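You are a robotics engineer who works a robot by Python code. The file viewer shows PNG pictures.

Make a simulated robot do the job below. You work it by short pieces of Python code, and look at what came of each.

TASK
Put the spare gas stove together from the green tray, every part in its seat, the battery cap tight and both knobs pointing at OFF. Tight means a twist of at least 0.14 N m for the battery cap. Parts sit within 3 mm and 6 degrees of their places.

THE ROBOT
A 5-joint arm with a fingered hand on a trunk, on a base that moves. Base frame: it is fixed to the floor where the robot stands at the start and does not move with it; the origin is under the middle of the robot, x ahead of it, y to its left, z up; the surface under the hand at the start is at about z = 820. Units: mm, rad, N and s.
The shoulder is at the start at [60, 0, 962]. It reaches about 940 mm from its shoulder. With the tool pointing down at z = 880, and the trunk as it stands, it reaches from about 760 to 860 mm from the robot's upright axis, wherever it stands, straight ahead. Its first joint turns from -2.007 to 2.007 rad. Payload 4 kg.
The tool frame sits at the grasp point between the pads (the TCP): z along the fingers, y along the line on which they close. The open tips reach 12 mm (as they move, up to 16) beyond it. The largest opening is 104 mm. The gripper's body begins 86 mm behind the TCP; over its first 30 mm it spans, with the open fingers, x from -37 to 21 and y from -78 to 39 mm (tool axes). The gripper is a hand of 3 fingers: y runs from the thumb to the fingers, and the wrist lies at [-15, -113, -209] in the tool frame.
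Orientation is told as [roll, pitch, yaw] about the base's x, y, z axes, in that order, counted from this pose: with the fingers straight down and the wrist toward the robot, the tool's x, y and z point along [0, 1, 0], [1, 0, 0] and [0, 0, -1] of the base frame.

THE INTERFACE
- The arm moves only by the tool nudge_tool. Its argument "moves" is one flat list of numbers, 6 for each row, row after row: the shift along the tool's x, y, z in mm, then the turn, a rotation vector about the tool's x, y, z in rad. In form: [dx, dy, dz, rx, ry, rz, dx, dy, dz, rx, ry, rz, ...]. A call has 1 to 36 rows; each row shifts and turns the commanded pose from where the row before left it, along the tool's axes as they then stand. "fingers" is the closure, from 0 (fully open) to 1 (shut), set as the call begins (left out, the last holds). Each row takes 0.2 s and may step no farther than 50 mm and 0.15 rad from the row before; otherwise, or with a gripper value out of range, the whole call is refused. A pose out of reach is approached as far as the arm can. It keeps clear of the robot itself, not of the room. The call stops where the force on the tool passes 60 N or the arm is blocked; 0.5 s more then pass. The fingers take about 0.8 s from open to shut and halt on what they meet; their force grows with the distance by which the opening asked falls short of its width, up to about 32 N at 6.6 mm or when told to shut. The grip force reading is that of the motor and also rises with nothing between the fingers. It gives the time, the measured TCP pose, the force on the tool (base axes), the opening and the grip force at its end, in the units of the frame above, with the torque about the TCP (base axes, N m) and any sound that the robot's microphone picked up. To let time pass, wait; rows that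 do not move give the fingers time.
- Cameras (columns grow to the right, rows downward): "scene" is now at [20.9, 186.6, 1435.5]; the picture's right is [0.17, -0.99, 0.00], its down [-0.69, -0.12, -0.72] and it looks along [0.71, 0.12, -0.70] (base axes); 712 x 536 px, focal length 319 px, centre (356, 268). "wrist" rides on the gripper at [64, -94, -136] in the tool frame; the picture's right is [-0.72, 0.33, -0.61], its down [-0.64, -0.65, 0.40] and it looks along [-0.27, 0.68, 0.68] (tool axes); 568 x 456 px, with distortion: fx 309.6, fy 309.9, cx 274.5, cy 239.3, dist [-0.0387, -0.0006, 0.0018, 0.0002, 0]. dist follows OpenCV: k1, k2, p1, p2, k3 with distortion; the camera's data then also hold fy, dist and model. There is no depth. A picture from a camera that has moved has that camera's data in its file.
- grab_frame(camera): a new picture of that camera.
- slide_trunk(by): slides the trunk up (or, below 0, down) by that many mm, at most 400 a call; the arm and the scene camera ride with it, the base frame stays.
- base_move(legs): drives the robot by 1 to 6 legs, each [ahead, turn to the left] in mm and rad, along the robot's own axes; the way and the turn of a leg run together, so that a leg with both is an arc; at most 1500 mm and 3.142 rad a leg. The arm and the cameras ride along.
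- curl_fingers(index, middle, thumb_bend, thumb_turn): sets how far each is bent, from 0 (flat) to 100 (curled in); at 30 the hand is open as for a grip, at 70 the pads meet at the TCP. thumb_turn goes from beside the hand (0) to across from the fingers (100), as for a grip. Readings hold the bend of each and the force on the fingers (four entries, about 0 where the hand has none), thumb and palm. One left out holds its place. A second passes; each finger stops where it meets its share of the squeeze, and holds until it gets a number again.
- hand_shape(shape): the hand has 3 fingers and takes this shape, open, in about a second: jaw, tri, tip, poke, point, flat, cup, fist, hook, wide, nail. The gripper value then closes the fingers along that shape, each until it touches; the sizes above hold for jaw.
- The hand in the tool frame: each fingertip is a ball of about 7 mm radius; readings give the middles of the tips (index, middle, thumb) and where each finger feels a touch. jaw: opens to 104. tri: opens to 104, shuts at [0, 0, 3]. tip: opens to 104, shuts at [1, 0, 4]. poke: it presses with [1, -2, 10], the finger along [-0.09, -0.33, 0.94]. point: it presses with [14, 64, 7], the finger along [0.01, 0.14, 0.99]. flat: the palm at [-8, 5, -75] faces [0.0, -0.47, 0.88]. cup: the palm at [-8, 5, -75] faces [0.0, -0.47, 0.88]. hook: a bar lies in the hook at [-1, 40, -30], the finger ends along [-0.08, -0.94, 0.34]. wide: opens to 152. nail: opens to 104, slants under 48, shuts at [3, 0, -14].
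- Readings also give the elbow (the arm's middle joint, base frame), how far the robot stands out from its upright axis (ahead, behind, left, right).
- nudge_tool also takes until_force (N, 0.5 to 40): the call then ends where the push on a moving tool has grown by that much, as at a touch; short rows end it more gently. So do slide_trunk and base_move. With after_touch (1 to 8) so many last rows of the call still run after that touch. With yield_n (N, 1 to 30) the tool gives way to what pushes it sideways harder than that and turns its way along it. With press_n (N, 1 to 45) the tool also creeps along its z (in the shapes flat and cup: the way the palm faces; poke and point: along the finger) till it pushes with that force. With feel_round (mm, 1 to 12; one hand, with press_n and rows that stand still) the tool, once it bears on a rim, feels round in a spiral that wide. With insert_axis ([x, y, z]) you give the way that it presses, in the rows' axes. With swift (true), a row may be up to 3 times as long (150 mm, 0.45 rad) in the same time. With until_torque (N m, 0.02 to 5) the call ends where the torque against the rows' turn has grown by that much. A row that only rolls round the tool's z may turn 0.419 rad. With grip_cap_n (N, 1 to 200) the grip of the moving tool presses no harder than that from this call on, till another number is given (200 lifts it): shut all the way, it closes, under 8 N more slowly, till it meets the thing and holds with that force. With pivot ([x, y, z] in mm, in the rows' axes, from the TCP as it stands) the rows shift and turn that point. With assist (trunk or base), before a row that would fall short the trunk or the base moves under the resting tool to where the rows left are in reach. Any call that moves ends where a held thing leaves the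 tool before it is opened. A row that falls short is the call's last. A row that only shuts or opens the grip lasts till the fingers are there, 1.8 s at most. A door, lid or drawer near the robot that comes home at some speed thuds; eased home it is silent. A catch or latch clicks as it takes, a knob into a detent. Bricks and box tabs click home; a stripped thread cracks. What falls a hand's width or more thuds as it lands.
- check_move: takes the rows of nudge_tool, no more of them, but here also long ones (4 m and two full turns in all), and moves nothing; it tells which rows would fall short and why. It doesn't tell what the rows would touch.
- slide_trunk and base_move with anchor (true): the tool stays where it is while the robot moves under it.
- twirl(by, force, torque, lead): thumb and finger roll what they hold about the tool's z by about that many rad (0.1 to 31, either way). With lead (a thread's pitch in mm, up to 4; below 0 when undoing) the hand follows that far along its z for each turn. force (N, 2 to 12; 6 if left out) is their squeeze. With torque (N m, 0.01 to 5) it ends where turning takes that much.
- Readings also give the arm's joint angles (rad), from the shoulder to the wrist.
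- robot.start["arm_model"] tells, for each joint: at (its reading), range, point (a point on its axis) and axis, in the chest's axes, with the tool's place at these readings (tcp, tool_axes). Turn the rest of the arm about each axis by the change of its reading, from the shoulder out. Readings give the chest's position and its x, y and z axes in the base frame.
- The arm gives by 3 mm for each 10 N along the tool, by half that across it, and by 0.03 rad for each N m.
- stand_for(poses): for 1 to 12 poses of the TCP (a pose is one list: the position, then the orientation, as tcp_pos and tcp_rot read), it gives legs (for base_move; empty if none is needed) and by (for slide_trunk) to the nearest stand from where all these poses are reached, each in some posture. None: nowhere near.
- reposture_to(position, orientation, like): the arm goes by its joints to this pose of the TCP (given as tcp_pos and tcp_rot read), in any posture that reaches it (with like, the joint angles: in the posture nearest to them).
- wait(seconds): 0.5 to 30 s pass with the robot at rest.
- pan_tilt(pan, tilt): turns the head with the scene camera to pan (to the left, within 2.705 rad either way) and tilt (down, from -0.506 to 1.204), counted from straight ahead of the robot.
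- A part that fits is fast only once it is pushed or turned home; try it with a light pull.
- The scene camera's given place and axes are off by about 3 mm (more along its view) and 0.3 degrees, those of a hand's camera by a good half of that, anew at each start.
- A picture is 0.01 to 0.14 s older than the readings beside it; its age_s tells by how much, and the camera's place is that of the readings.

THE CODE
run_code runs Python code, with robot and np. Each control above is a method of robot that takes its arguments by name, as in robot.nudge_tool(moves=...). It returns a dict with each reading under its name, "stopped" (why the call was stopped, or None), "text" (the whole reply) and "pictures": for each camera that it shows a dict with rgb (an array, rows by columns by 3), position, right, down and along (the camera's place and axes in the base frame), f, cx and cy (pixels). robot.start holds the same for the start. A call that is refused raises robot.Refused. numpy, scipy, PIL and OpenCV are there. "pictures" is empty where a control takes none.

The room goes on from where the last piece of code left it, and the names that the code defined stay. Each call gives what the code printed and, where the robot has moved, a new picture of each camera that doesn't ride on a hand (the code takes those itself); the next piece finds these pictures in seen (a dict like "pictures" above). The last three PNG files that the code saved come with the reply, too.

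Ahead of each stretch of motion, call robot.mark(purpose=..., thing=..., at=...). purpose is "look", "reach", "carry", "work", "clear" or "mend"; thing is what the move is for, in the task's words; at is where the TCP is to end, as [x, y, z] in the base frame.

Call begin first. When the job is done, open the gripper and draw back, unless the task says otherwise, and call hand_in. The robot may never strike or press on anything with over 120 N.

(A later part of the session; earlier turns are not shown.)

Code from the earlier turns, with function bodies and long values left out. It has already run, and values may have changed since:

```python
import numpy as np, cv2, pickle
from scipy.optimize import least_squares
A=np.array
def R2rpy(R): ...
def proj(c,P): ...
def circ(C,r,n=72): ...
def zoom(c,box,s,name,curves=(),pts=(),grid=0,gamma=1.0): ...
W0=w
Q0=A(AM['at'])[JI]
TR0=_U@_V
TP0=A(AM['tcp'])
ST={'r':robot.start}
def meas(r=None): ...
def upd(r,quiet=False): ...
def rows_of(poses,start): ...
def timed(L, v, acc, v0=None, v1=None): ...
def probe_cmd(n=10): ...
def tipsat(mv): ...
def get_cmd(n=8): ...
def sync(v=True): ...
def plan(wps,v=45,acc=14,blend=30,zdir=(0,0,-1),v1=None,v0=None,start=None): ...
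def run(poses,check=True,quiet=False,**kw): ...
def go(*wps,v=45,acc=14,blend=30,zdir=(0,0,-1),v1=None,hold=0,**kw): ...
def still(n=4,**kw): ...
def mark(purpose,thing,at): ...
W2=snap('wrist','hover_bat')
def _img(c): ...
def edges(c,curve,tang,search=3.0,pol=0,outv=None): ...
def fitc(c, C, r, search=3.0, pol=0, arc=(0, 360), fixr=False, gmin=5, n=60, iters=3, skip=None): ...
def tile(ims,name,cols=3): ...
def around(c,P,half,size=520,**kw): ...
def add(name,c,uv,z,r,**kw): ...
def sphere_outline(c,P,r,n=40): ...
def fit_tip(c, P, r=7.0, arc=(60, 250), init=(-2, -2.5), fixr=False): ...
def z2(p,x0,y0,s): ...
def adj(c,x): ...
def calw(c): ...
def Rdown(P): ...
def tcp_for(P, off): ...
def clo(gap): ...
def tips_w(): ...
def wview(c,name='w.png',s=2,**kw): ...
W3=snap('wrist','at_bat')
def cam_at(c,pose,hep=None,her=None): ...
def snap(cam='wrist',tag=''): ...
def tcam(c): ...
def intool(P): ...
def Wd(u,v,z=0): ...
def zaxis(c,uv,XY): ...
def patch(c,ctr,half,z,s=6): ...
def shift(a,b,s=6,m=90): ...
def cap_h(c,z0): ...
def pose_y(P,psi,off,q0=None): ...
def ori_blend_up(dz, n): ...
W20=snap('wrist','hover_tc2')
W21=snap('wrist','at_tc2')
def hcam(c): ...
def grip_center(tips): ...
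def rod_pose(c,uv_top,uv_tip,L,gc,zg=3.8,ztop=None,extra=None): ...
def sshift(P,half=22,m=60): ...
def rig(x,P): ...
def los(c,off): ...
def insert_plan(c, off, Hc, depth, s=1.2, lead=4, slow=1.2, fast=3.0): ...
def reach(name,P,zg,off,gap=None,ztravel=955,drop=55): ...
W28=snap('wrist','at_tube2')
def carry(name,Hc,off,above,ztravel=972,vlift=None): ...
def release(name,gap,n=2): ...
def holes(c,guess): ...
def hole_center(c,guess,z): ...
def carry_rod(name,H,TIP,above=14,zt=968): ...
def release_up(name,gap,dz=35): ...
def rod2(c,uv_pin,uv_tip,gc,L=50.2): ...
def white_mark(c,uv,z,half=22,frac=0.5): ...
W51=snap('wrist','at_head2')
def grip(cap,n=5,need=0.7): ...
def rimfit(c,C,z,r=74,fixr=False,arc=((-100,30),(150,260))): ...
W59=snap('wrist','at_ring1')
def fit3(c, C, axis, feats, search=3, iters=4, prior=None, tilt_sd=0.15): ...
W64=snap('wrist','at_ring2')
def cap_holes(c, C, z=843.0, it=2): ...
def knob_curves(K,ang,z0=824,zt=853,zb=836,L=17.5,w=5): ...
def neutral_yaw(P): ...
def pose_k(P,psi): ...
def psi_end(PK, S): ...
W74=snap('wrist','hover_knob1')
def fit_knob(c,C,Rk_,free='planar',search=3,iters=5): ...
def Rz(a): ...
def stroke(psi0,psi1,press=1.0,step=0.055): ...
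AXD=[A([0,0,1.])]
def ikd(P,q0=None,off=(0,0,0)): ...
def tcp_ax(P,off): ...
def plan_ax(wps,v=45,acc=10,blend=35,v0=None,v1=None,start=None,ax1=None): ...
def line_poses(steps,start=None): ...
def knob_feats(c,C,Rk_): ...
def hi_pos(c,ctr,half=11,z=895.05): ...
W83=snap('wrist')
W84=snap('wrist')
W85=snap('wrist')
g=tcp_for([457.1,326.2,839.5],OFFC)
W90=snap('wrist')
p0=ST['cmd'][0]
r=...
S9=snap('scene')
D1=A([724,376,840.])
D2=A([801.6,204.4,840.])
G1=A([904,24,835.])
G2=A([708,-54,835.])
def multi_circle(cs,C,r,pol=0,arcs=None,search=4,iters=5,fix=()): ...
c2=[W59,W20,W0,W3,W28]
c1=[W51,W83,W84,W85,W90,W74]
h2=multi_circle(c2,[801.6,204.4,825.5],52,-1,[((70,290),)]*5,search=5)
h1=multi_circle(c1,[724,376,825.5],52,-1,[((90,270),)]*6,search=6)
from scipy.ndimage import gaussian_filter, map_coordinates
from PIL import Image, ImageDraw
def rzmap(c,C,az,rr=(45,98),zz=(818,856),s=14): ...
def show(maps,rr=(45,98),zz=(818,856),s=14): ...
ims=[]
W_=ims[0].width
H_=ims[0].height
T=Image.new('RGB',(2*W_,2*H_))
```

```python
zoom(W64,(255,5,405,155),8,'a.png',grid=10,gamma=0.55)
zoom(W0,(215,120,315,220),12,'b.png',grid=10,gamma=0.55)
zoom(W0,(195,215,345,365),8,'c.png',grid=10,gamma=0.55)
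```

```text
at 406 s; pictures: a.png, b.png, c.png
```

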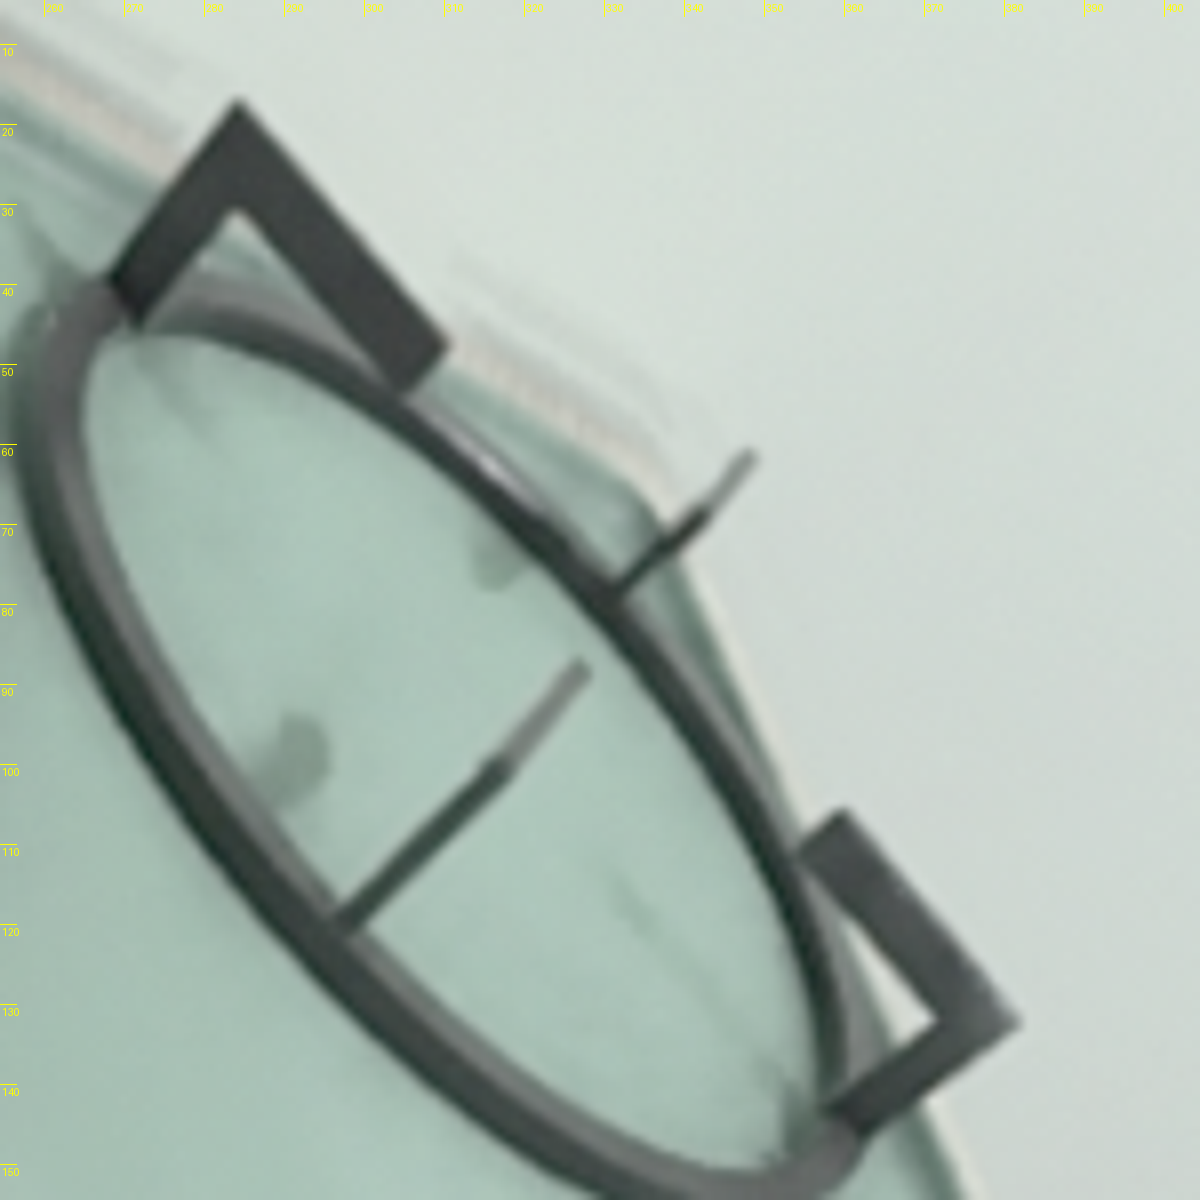

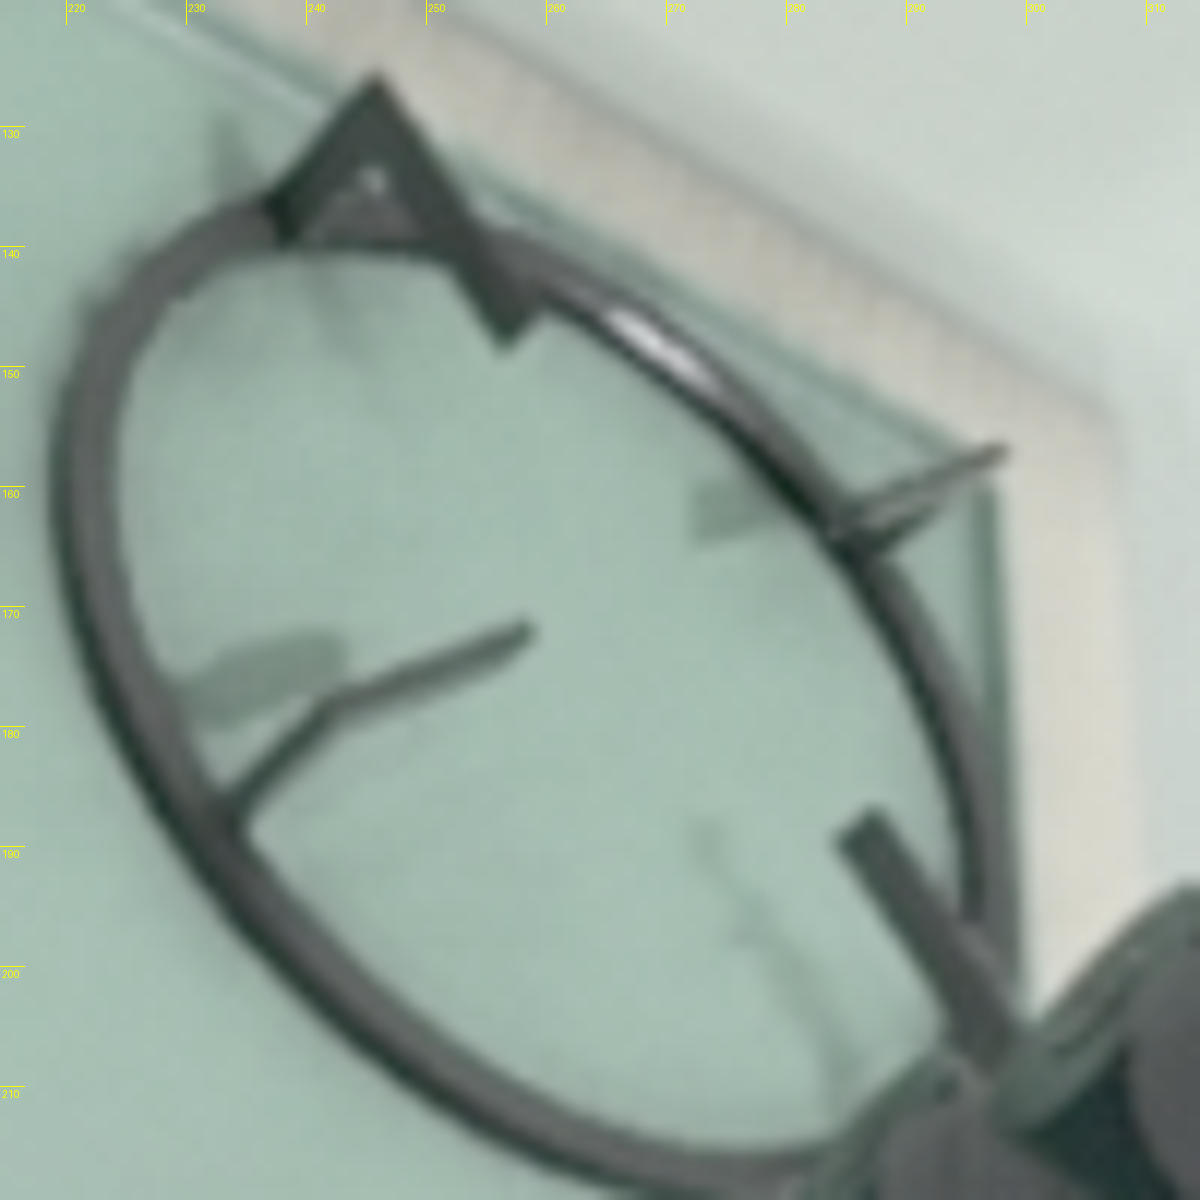

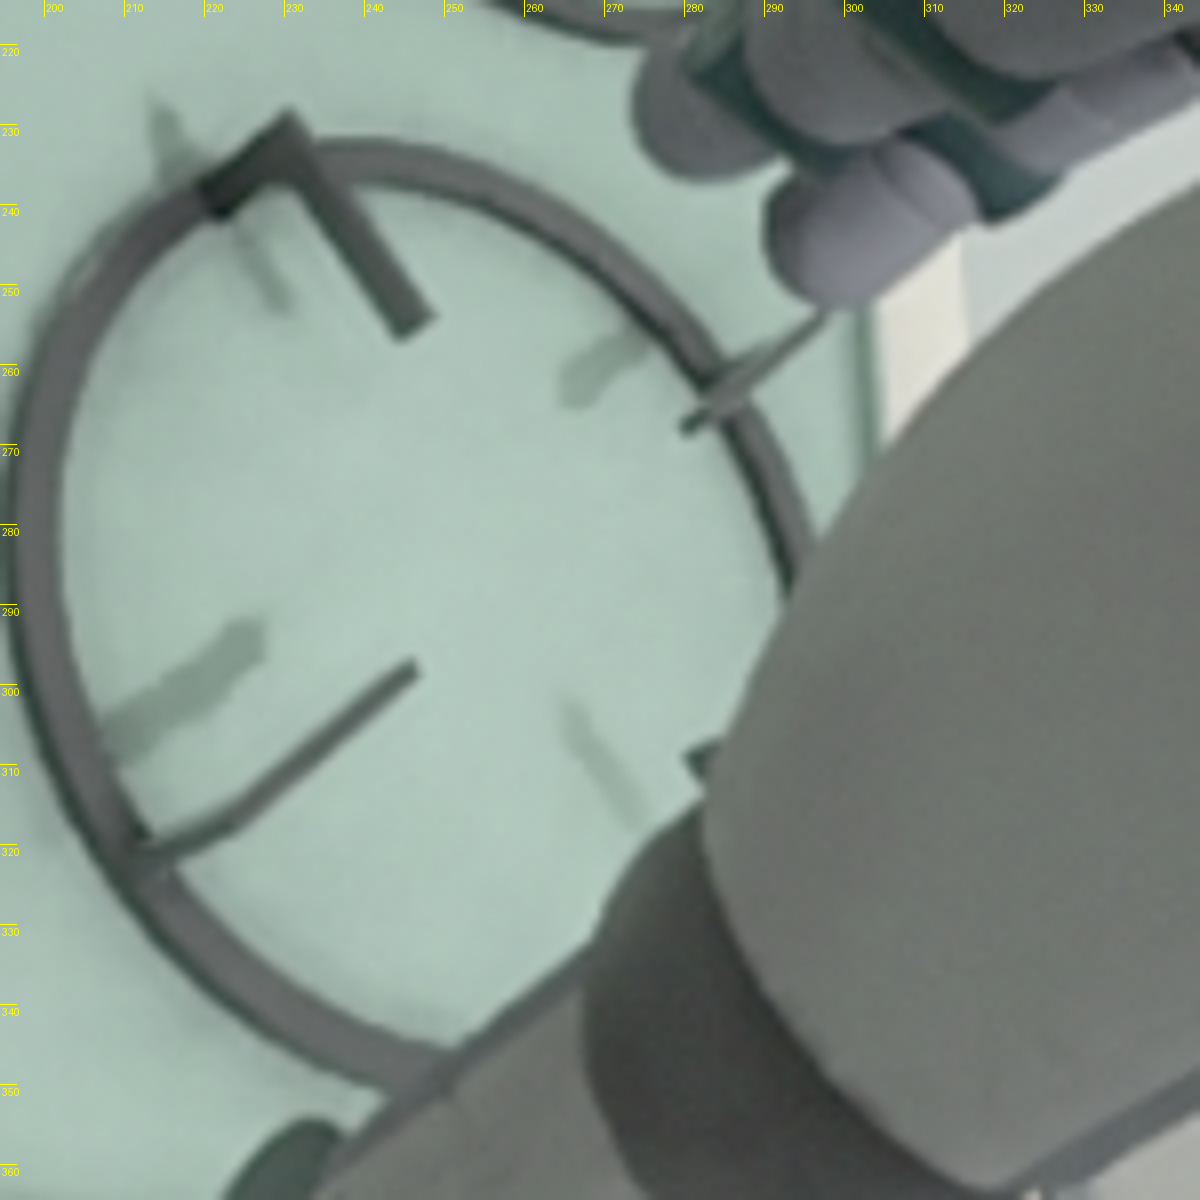

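```python
def za(x,y): return (255+x/8-0.5,5+y/8-0.5)
def zb(x,y): return (215+x/12-0.5,120+y/12-0.5)
def zc(x,y): return (195+x/8-0.5,215+y/8-0.5)
# (camera, grate, prong k, kind, uv); k=0 far, 1 left, 2 near, 3 right
obs=[(W64,0,1,'TO',za(239,96)),(W64,0,1,'TI',za(453,344)),(W64,0,1,'BI',za(402,398)),(W64,0,1,'IC',za(236,206)),(W64,0,1,'FO',za(106,278)),(W64,0,1,'FI',za(138,326)),
(W64,0,3,'TO',za(1021,1022)),(W64,0,3,'TI',za(845,807)),(W64,0,3,'BI',za(797,855)),(W64,0,3,'IC',za(940,1019)),(W64,0,3,'FO',za(862,1138)),
(W64,0,0,'TO',za(752,452)),(W64,0,0,'TI',za(704,515)),(W64,0,2,'TO',za(500,766)),(W64,0,2,'TI',za(585,664)),(W64,0,2,'FO',za(340,926)),
(W0,0,1,'TO',zb(377,70)),(W0,0,1,'BI',zb(505,350)),(W0,0,0,'TO',zb(1006,451)),(W0,0,2,'TI',zb(532,628)),(W0,0,2,'TO',zb(330,708)),(W0,0,3,'TI',zb(877,807)),(W0,0,3,'BI',zb(836,842)),
(W0,1,1,'TO',zc(291,110)),(W0,1,1,'TI',zc(437,316)),(W0,1,1,'BI',zc(400,343)),(W0,1,2,'TI',zc(416,666)),(W0,1,2,'TO',zc(236,822)),(W0,1,0,'BI',zc(683,431)),(W0,1,3,'BI',zc(684,757)),(W0,1,1,'FO',zc(197,190))]
def gp(x,g,k,kind):
    cx,cy,yw=x[3*g:3*g+3]; ro,ri,rp,zt,zb_,zf=x[6:12]
    r_,z_={'TO':(ro,zt),'TI':(ri,zt),'BI':(ri,zb_),'IC':(rp,zb_),'FO':(ro,zf),'FI':(rp,zf)}[kind]; a=yw+k*np.pi/2
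    return A([cx+r_*np.cos(a),cy+r_*np.sin(a),z_])
def f(x): return np.concatenate([proj(c,gp(x,g,k,kind)[None])[0]-A(uv) for c,g,k,kind,uv in obs])
s=least_squares(f,[904,24,-0.35,708,-54,-0.35,82,35,75,862,852,830],loss='soft_l1'); GX=s.x; print(GX.round(2),np.degrees(GX[[2,5]]),np.abs(s.fun).mean())
ims=[]
for c in (W64,W21,W20,W0):
    ims.append(show([rzmap(c,A([GX[0],GX[1],825]),np.r_[np.arange(-40,-20,3),np.arange(20,40,3)]),rzmap(c,A([GX[0],GX[1],825]),np.r_[np.arange(60,75,3),np.arange(-75,-60,3)]),rzmap(c,A([GX[0],GX[1],825]),np.r_[np.arange(150,165,3),np.arange(195,205,3)])]))
W_=ims[0].width; H_=ims[0].height; T=Image.new('RGB',(2*W_,2*H_))
for i,im in enumerate(ims): T.paste(im,((i%2)*W_,(i//2)*H_))
T.save('t.png')
```

```text
[891.09  22.67  -0.36 700.79 -51.84  -0.35  81.    40.77  73.23 859.47 850.51 830.62] [-20.563 -20.117] 0.2962043980991065
at 406 s; pictures: t.png
```

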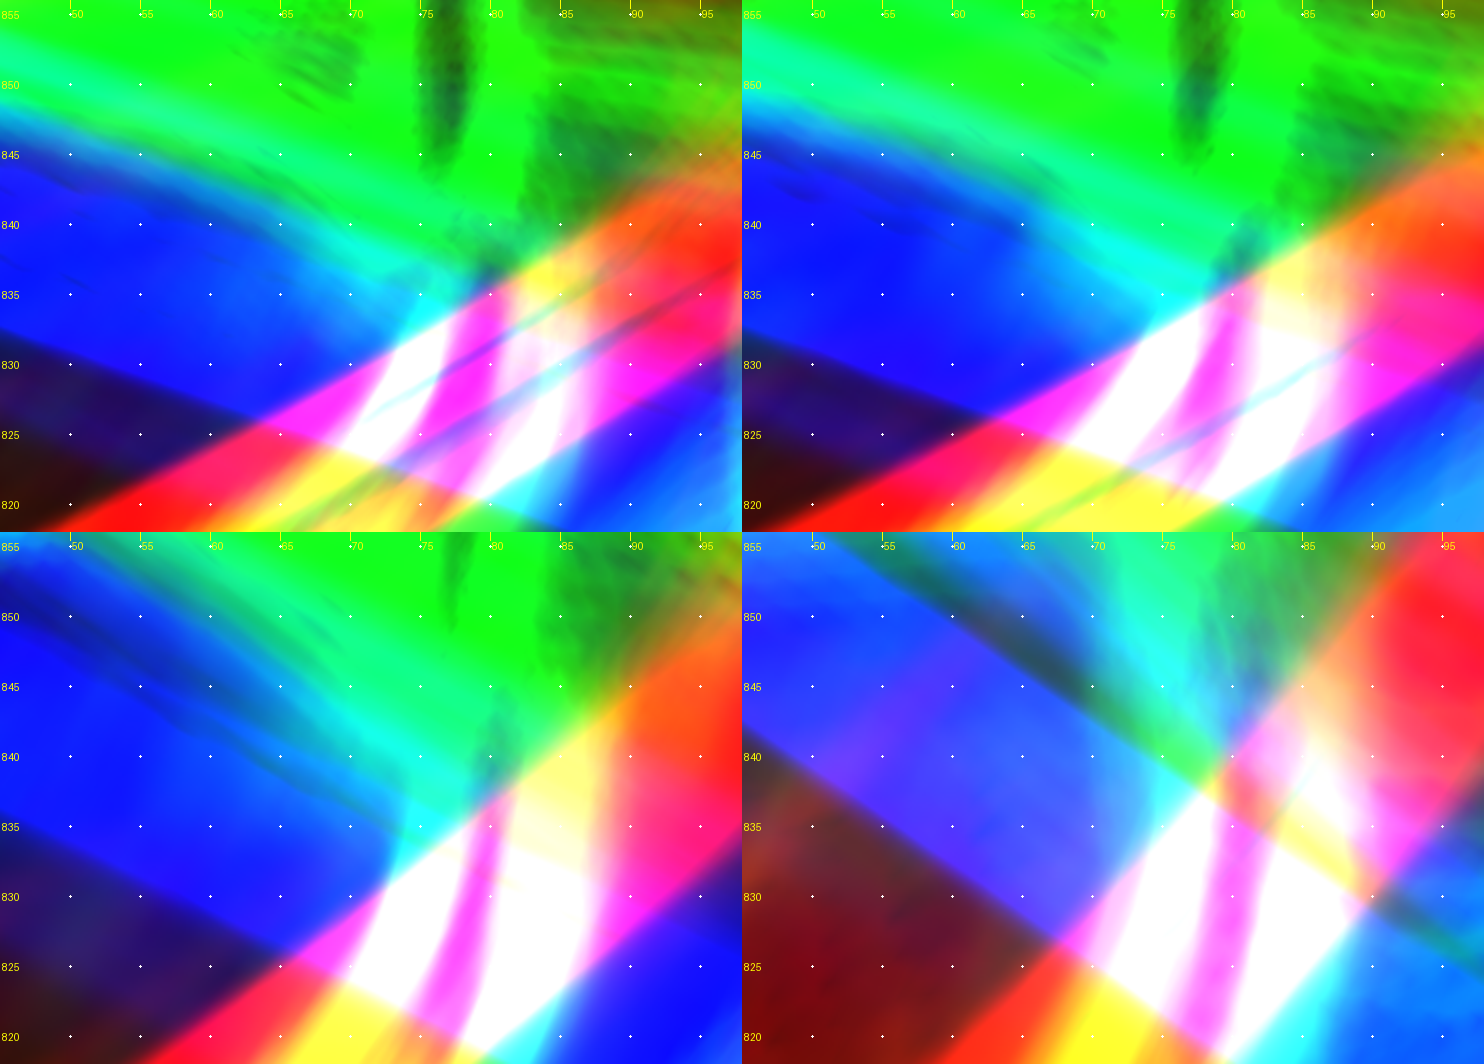

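```python
DR1=A([722.0,372.8,839.]); DR2=A([800.5,204.0,839.])
mark('reach','drip tray',[722,373,836])
r=robot.hand_shape(shape='wide'); upd(r); TW={}
print(r['fingertips'],r['bend'],r['finger_gap']); TW[0]=A(r['fingertips'])
p0=ST['cmd'][0]; g=tcp_for([DR1[0],DR1[1],875],[-1.2,0,-8])
r=go([g[0],g[1],p0[2]],g,v=45,acc=11,blend=50,v1=3,fingers=1-134/152)
print(r['fingertips'],r['bend'],r['finger_gap']); TW[1]=A(r['fingertips'])
W95=snap('wrist'); wview(W95,'w.png',2,gamma=0.7)
```

```text
Traceback (most recent call last):
  File "code134", line 3, in <module>
    r=robot.hand_shape(shape='wide'); upd(r); TW={}
                                      ~~~^^^
  File "code130", line 12, in show
    M=np.stack([np.clip(np.nan_to_num(m)/0.12,0,1) for m in maps],-1); im=Image.fromarray((M*255).astype(np.uint8)).resize((M.shape[1]*2,M.shape[0]*2),Image.BILINEAR); d=ImageDraw.Draw(im)
                        ~~~~~~~~~~~~~~~~^~~~~
TypeError: unsupported operand type(s) for /: 'numpy.str_' and 'float'
at 407 s; pictures: scene
```

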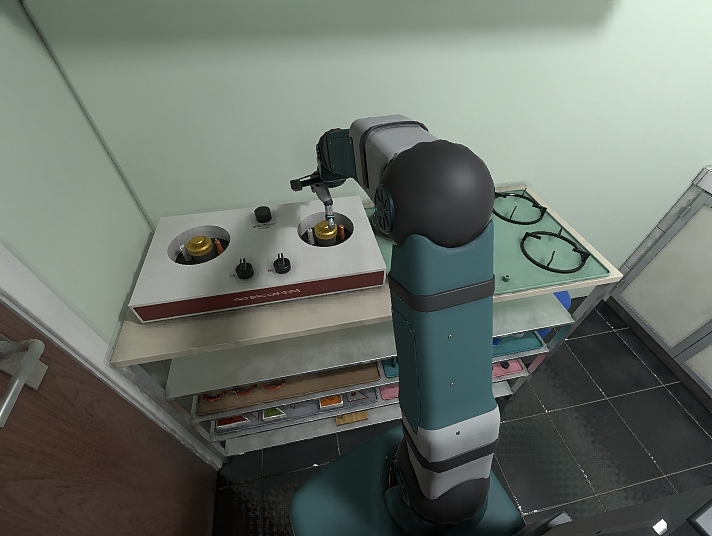

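```python
import dis,types
show_rz=show
def show(r):
    ks=['time','tcp_pos','tcp_rot','contact_force','wrist_torque','finger_gap','grasp_force','finger forces']
    print(' | '.join(f'{k}={r.get(k)}' for k in ks),'| stopped:',r.get('stopped'))
    print('   ',{k:r[k] for k in ('mean force','touch','heard','fingertips','bend') if k in r})
def gl(co):
    s_={i.argval for i in dis.get_instructions(co) if i.opname=='LOAD_GLOBAL'}
    for k in co.co_consts:
        if isinstance(k,types.CodeType): s_|=gl(k)
    return s_
allg=set()
for nm,fn in list(globals().items()):
    if isinstance(fn,types.FunctionType) and fn.__globals__ is globals() and nm not in ('f','gp','gl'): allg|=gl(fn.__code__)
import builtins
print(sorted(x for x in allg if not hasattr(builtins,x)))
print(gl(upd.__code__)); upd(r)
```

```text
['A', 'AXD', 'CAP', 'DCAM', 'HEP', 'HER', 'I4', 'Image', 'ImageDraw', 'JA', 'JI', 'JP', 'JR', 'KARC', 'KEY', 'KR', 'LOG', 'OBS', 'OFFK', 'PICS', 'PIV', 'Q0', 'R0', 'R2rpy', 'Rdown', 'Rot', 'S3c', 'S5', 'ST', 'SX', 'TP0', 'TR0', 'W14', 'YOFF', '_img', '_kf', '_snap', '_snap2', 'adj', 'around', 'camD', 'camK', 'camR', 'cam_at', 'chest_of', 'circ', 'clo', 'ctr2', 'cv2', 'edges', 'fitc', 'fk', 'gaussian_filter', 'get_cmd', 'go', 'grip_center', 'hcam', 'holes', 'ik', 'ikd', 'ims', 'knob_feats', 'least_squares', 'line_poses', 'los', 'map_coordinates', 'mark', 'meas', 'mid', 'neutral_yaw', 'np', 'onz', 'ortho', 'patch', 'plan', 'pose_k', 'pose_y', 'proj', 'ray', 'robot', 'rows_of', 'rpy2R', 'run', 'shift', 'show', 'smooth_path', 'still', 'sync', 'tcp_for', 'th', 'timed', 'tipsat', 'upd', 'zaxis', 'zoom']
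{'show', 'ST', 'LOG'}
time=406.8 | tcp_pos=[568.5, 562.7, 950.6] | tcp_rot=[0.004, 0.0, 0.527] | contact_force=[0.4, -0.1, -0.8] | wrist_torque=[0.0, 0.01, -0.04] | finger_gap=146.5 | grasp_force=0.1 | finger forces=[0.0, 0.1, 0.1, 0.1, 0.0, 0.0] | stopped: None
    {'fingertips': [[6.1, 81.9, -13.0], [-10.7, 79.8, -9.8], [-2.0, -81.6, -13.1]], 'bend': [15.0, 18.0, 0.0, 100.0]}
at 407 s; pictures: none, as the robot has not moved
```

```python
for nm,fn in list(globals().items()):
    if isinstance(fn,types.FunctionType) and fn.__globals__ is globals():
        u=gl(fn.__code__)&{'R0','rpy2R','R2rpy','meas','ims','mid','Q0','TP0','TR0'}
        if u: print(nm,u)
R0=A([[0,1,0],[1,0,0],[0,0,-1.]])
print(R2rpy(ST['cmd'][1]),ST['cmd'][0],r['tcp_rot'],r['tcp_pos']); print(meas()); print(get_cmd())
print(TP0,TR0,Q0)
```

```text
rpy2R {'R0'}
R2rpy {'R0'}
fk {'TP0', 'Q0', 'TR0'}
ik {'Q0'}
meas {'rpy2R'}
snap {'meas'}
probe_cmd {'meas'}
get_cmd {'meas'}
sync {'R2rpy', 'meas'}
_snap {'meas'}
add {'ims'}
rig {'mid'}
[ 0.   -0.    0.53] [569.901 562.989 951.968] [0.004, 0.0, 0.527] [568.5, 562.7, 950.6]
(array([568.5, 562.7, 950.6]), array([[-0.503,  0.864, -0.002],
       [ 0.864,  0.503,  0.003],
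       [ 0.004, -0.   , -1.   ]]))
(array([569.97 , 562.955, 952.025]), array([[-0.506,  0.863, -0.   ],
       [ 0.863,  0.506, -0.   ],
       [-0.   , -0.   , -1.   ]]))
[564.   17.5  57.5] [[-0.002  1.    -0.   ]
 [ 1.     0.002  0.002]
 [ 0.002  0.    -1.   ]] [-0.005  0.012  1.868  0.616  0.004]
at 407 s; pictures: scene
```

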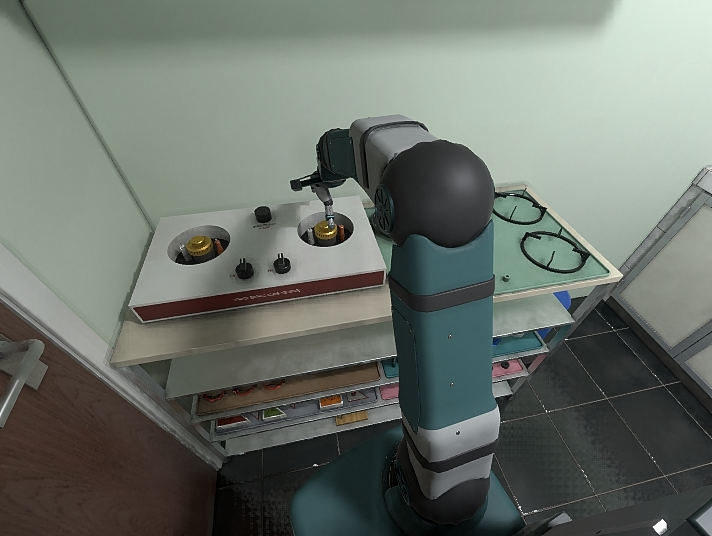

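```python
TW={0:A(r['fingertips'])}
p0=ST['cmd'][0]; g=tcp_for([DR1[0],DR1[1],868],[-1.2,0,-8])
r=go([g[0],g[1],p0[2]],g,v=45,acc=11,blend=50,v1=3,fingers=1-132/152)
TW[1]=A(r['fingertips'])
W95=snap('wrist'); wview(W95,'w.png',2,gamma=0.7)
```

```text
time=409.4 | tcp_pos=[720.5, 374.5, 859.7] | tcp_rot=[0.002, 0.001, 0.166] | contact_force=[0.3, -0.7, -0.4] | wrist_torque=[0.01, -0.01, 0.0] | finger_gap=131.4 | grasp_force=0.1 | finger forces=[0.0, 0.0, 0.0, 0.0, 0.0, 0.0] | stopped: None
    {'fingertips': [[5.2, 73.7, -6.1], [-11.8, 72.5, -3.5], [0.3, -75.1, -6.8]], 'bend': [22.0, 22.0, 0.0, 100.0]}
at 409 s; pictures: scene, w.png
```

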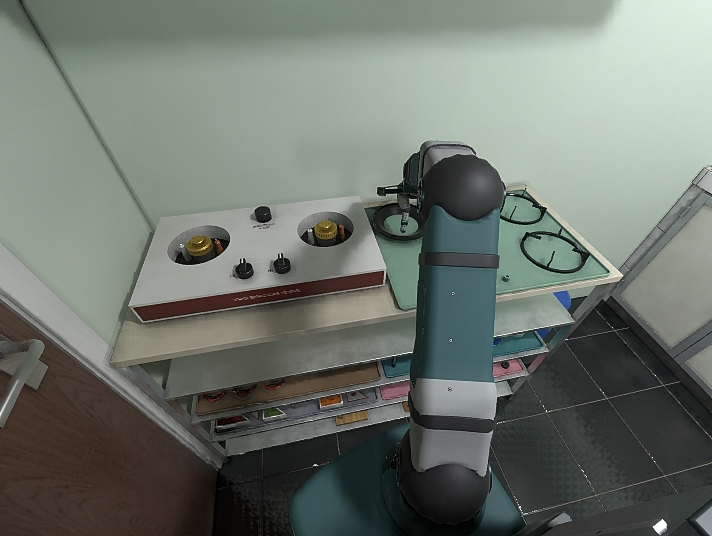

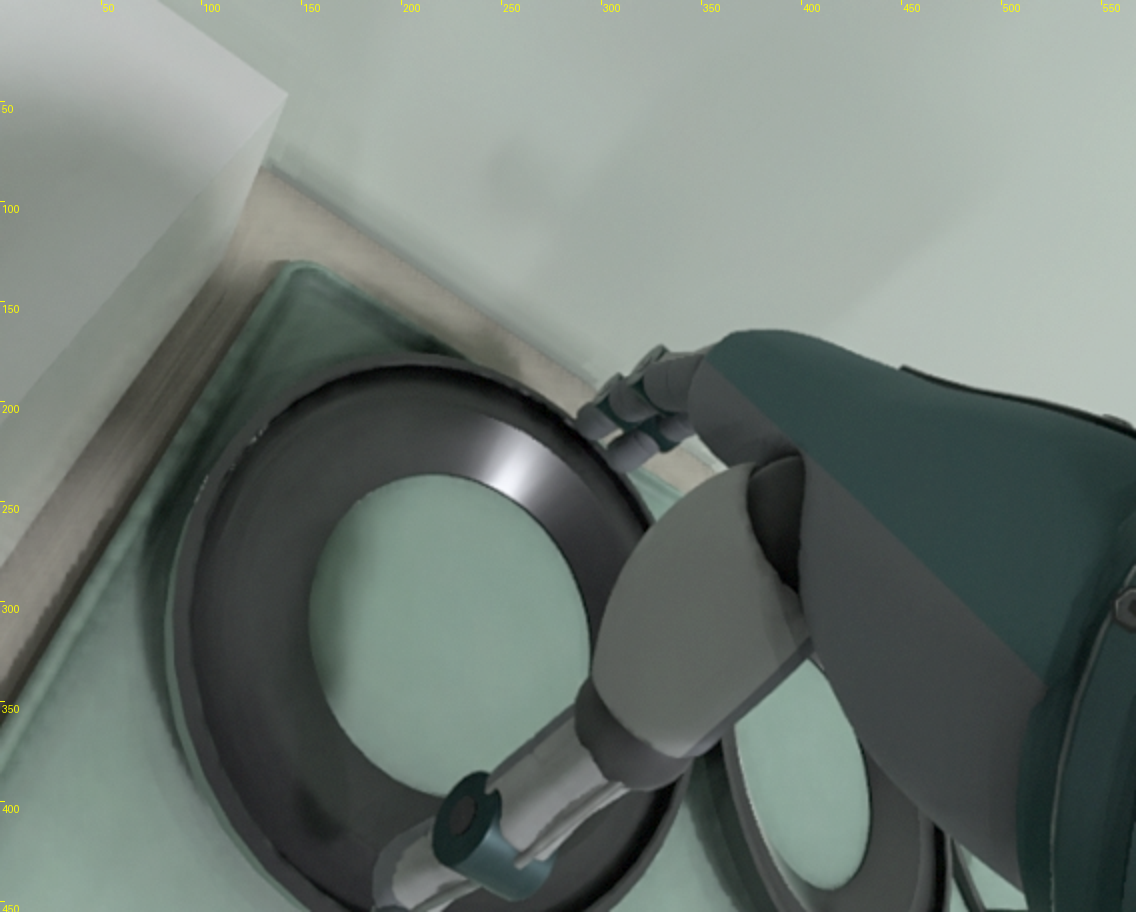

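```python
def arcs_vis(c,C,r,z,n=90):
    return None
x,res=multi_circle([W95],[722,372.8,826.3],51.3,-1,[((-150,-20),(120,210))],fix=(2,)); print(x,res)
for zz,rr_,pol,arc in ((846.3,87,1,((-150,-60),(175,210))),(846.3,84,0,((-130,-40),))):
    y,res=multi_circle([W95],[x[0],x[1],zz],rr_,pol,[arc],fix=(0,1,2),search=3); print(y,res)
C95=x[:3].copy()
cur=[circ([x[0],x[1],826.3],51.3),circ([x[0],x[1],846.3],87),circ([x[0],x[1],846.3],84),circ([x[0],x[1],839],84),circ([x[0],x[1],839],69)]
p,R=W95['pose']
zoom(W95,(70,160,370,456),4,'a.png',curves=cur,pts=[p+R@t for t in TW[1]],gamma=0.5)
show_rz([rzmap(W95,C95,np.arange(-60,-36,3)),rzmap(W95,C95,np.arange(-110,-90,3)),rzmap(W95,C95,np.arange(180,205,3))]).save('b.png')
```

```text
[723.824 373.921 826.3    50.962] 0.231712427940657
[723.824 373.921 846.3    86.904] 0.0806118670547881
[723.824 373.921 846.3    82.751] 0.26637803208358585
at 409 s; pictures: a.png, b.png
```

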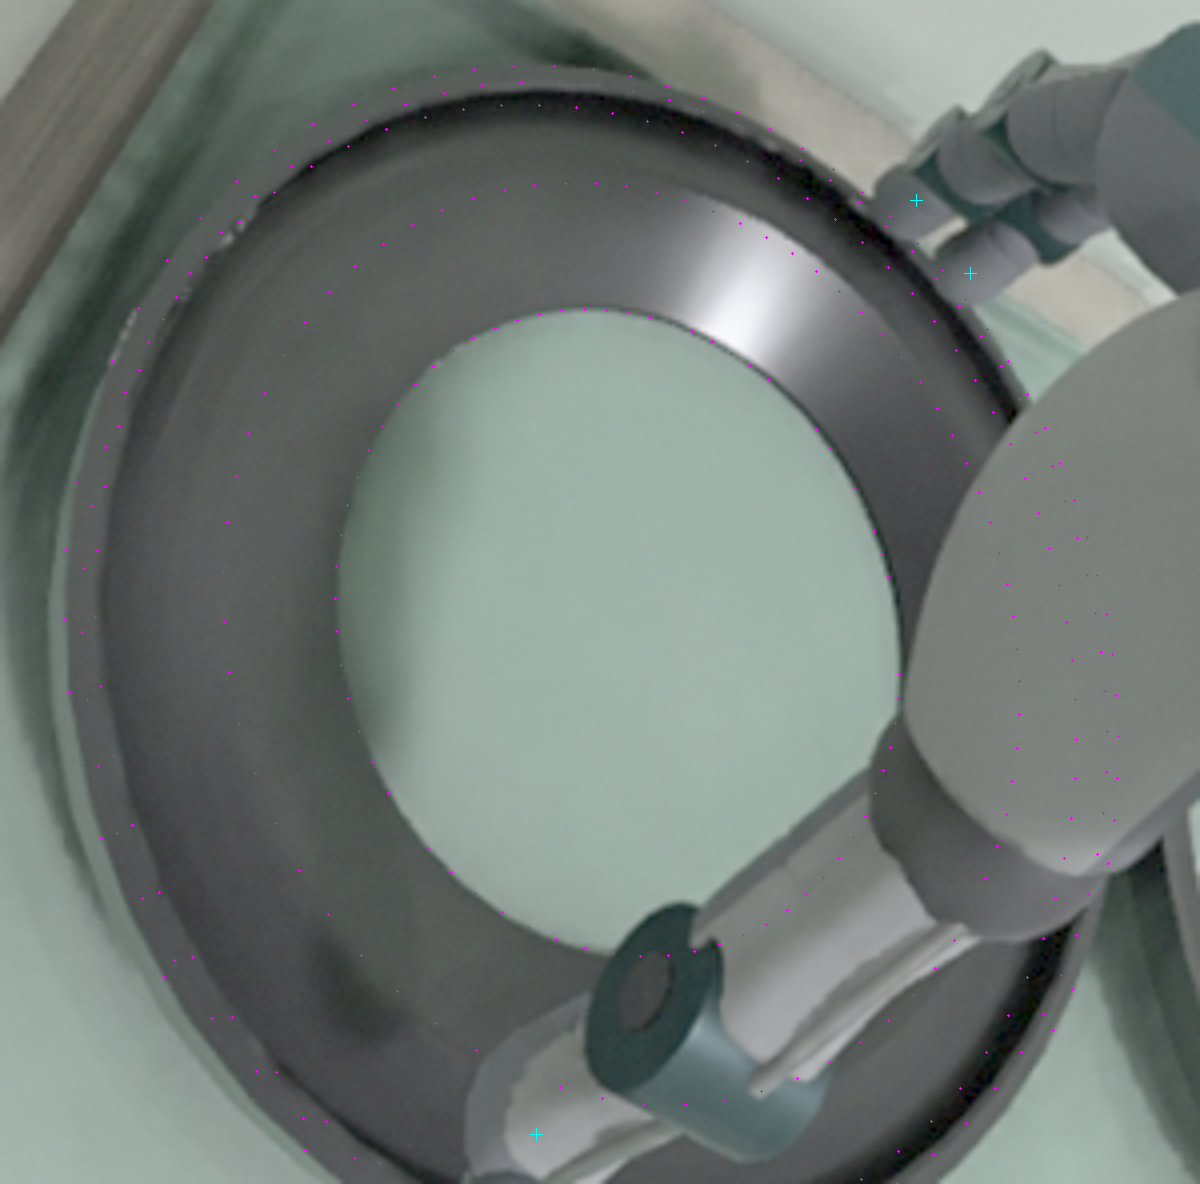

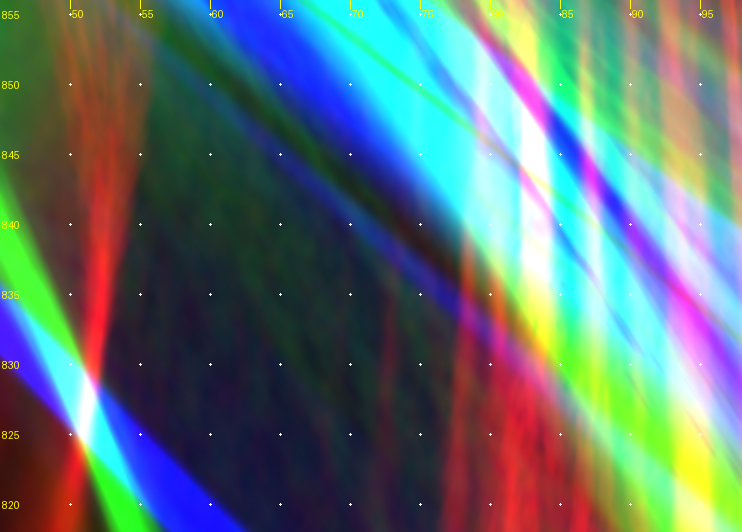

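```python
print(grip_center(TW[1]))
OFFW=A([-1.4,-0.9,-5.8]); a=A([0.07,-0.004,1]); a/=np.linalg.norm(a)
dp=W95['pose'][0]-ST['cmd'][0]; print(dp)
AXD[0]=a; Cc=A([C95[0]-dp[0],C95[1]-dp[1],0])
G,_=tcp_ax(Cc+[0,0,855],OFFW)
ps=plan_ax([G],v=4.5,acc=3,v1=2.5); ps+=line_poses([(G-[0,0,14],1.6)],start=ps[-1]); print(len(ps))
r=run(ps,until_force=4)
W96=snap('wrist'); p,R=W96['pose']; tp=A(r['fingertips']); print(p+tp@R.T)
x,res=multi_circle([W96],[C95[0],C95[1],826.3],51.0,-1,[((-150,-20),(120,210))],fix=(2,)); print(x,res)
zoom(W96,(70,130,400,456),4,'a.png',pts=[p+R@t for t in tp],gamma=0.5)
```

```text
(array([ 1.907, -0.672]), np.float64(74.44510161698672))
[-0.503  0.245 -0.403]
13
time=412.4 | tcp_pos=[726.0, 374.7, 841.5] | tcp_rot=[-0.07, -0.009, 0.264] | contact_force=[0.1, 0.5, 0.5] | wrist_torque=[-0.01, -0.02, 0.01] | finger_gap=131.5 | grasp_force=0.0 | finger forces=[0.0, 0.8, 0.0, 0.1, 0.3, 0.1] | stopped: stopped in row 12: the force on the tool changed by as much as was asked; the commanded pose now lies on the row's line, as far along as the tool got
    {'touch': [None, [-7.3, 77.6, 2.9], None], 'fingertips': [[5.2, 73.7, -6.1], [-10.6, 72.7, -4.7], [0.3, -75.1, -6.8]], 'bend': [22.0, 22.0, 0.0, 100.0]}
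   aim [724.97 374.98 840.94] [-0.07  -0.004  0.264]  meas-aim [ 1.03 -0.28  0.56]  aim-tracked [0.01 0.1  5.82]
[[794.379 399.765 847.708]
 [797.557 384.196 847.418]
 [652.002 356.238 847.888]]
[722.852 374.316 826.3    50.535] 0.17316984445009237
at 412 s; pictures: scene, a.png
```

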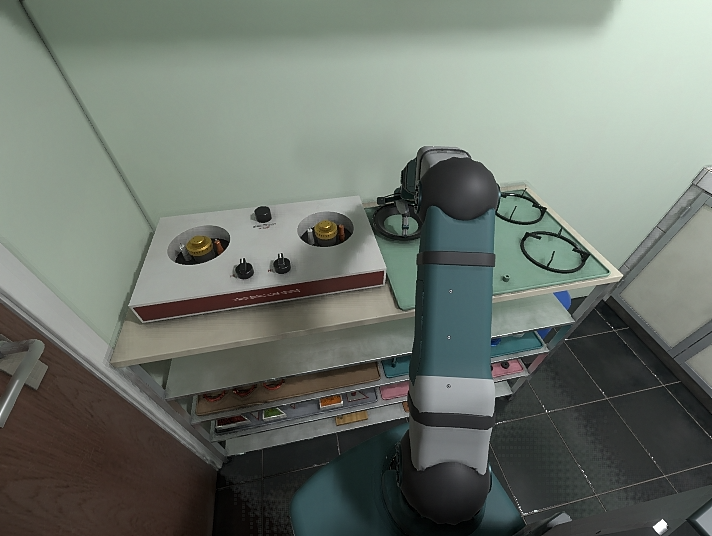

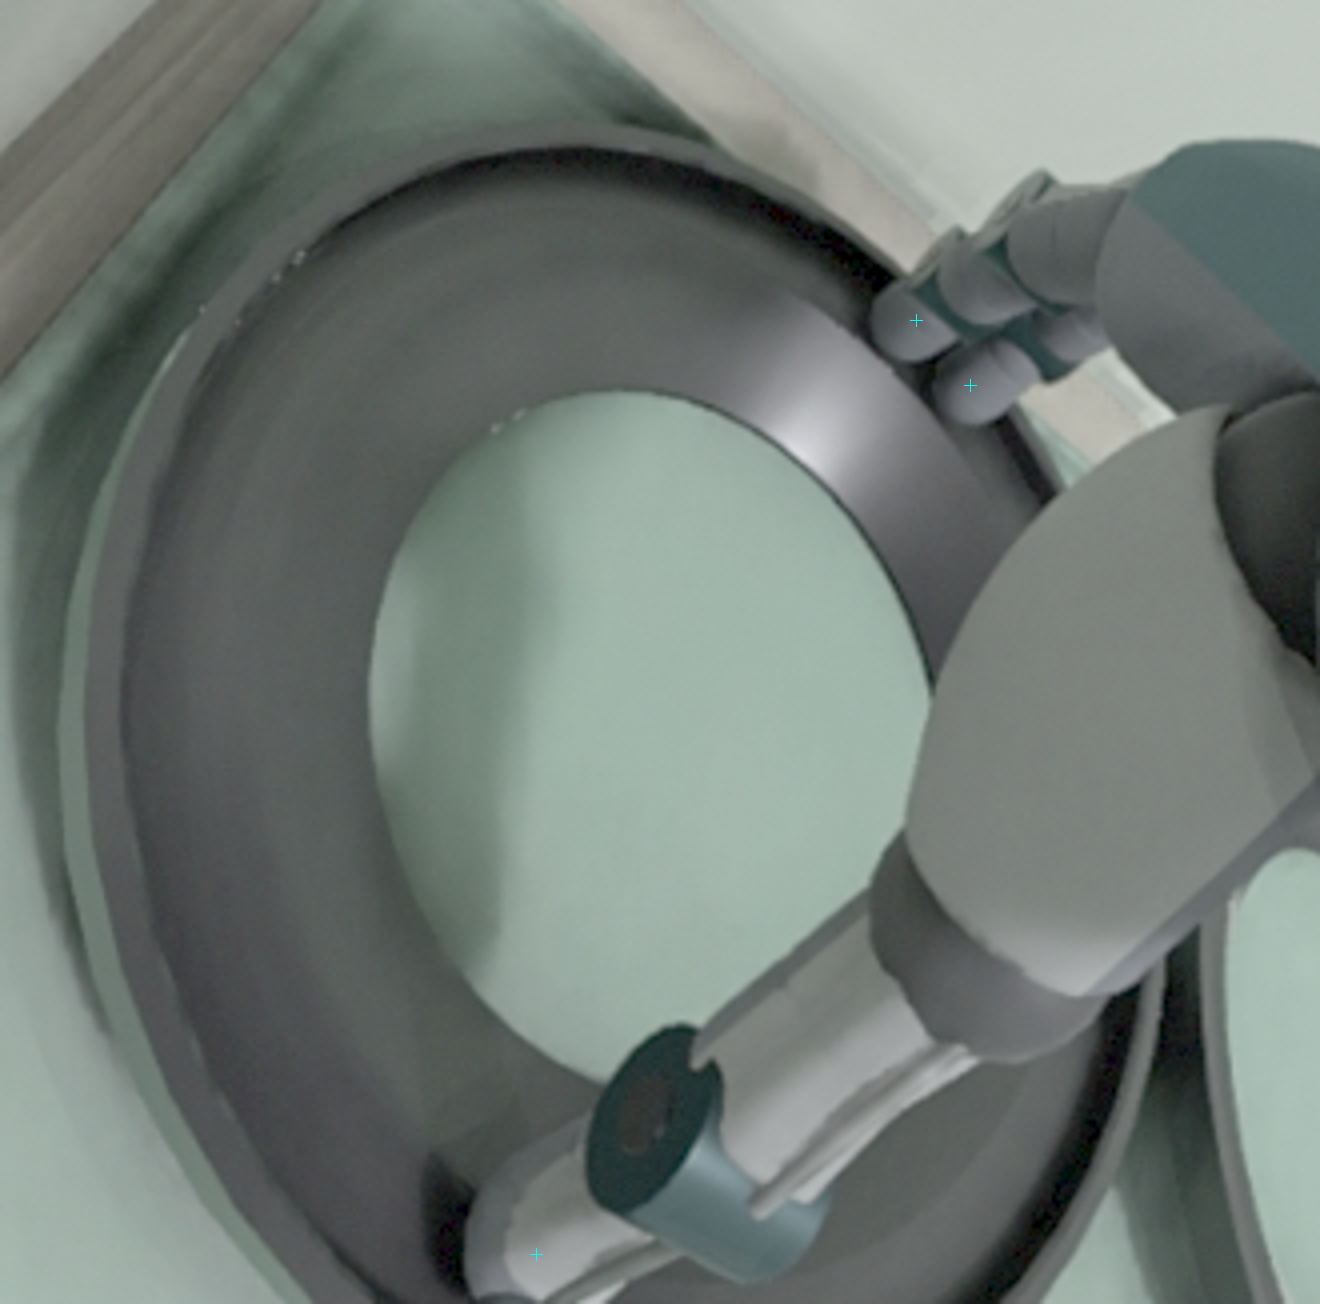

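```python
p0=ST['cmd'][0]
r=run(line_poses([(p0-[0,0,1.8],1.8)]))
r=run(line_poses([(p0-[0,0,2.8],1.0)])*3,fingers=1-139/152)
W97=snap('wrist'); p,R=W97['pose']; tp=A(r['fingertips']); print(p+tp@R.T)
zoom(W97,(70,130,400,456),4,'a.png',pts=[p+R@t for t in tp],gamma=0.5)
```

```text
time=413.0 | tcp_pos=[726.0, 374.7, 841.2] | tcp_rot=[-0.07, -0.009, 0.264] | contact_force=[-1.4, 0.9, 3.7] | wrist_torque=[0.05, -0.19, 0.01] | finger_gap=131.9 | grasp_force=0.1 | finger forces=[0.0, 3.3, 0.0, 0.0, 0.5, 0.0] | stopped: None
    {'touch': [None, [-6.5, 76.9, 1.8], [1.2, -73.8, -0.5]], 'fingertips': [[5.2, 73.7, -6.1], [-10.6, 72.7, -4.7], [0.3, -75.1, -6.8]], 'bend': [22.0, 22.0, 0.0, 100.0]}
time=414.1 | tcp_pos=[725.6, 374.5, 841.0] | tcp_rot=[-0.069, -0.001, 0.266] | contact_force=[-1.4, 0.2, 5.5] | wrist_torque=[-0.08, 0.18, -0.02] | finger_gap=137.2 | grasp_force=6.6 | finger forces=[1.0, 0.0, 0.0, 0.0, 3.8, 0.0] | stopped: None
    {'mean force': [-0.49, 0.14, 2.15], 'touch': [[7.0, 70.9, 1.4], None, [0.3, -70.6, 1.2]], 'fingertips': [[6.2, 70.0, -4.6], [-11.3, 73.2, -5.3], [0.0, -71.1, -5.5]], 'bend': [25.0, 23.0, 0.0, 100.0]}
[[789.256 398.815 845.556]
 [796.89  382.846 847.486]
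 [654.652 356.051 846.758]]
at 414 s; pictures: scene, a.png
```

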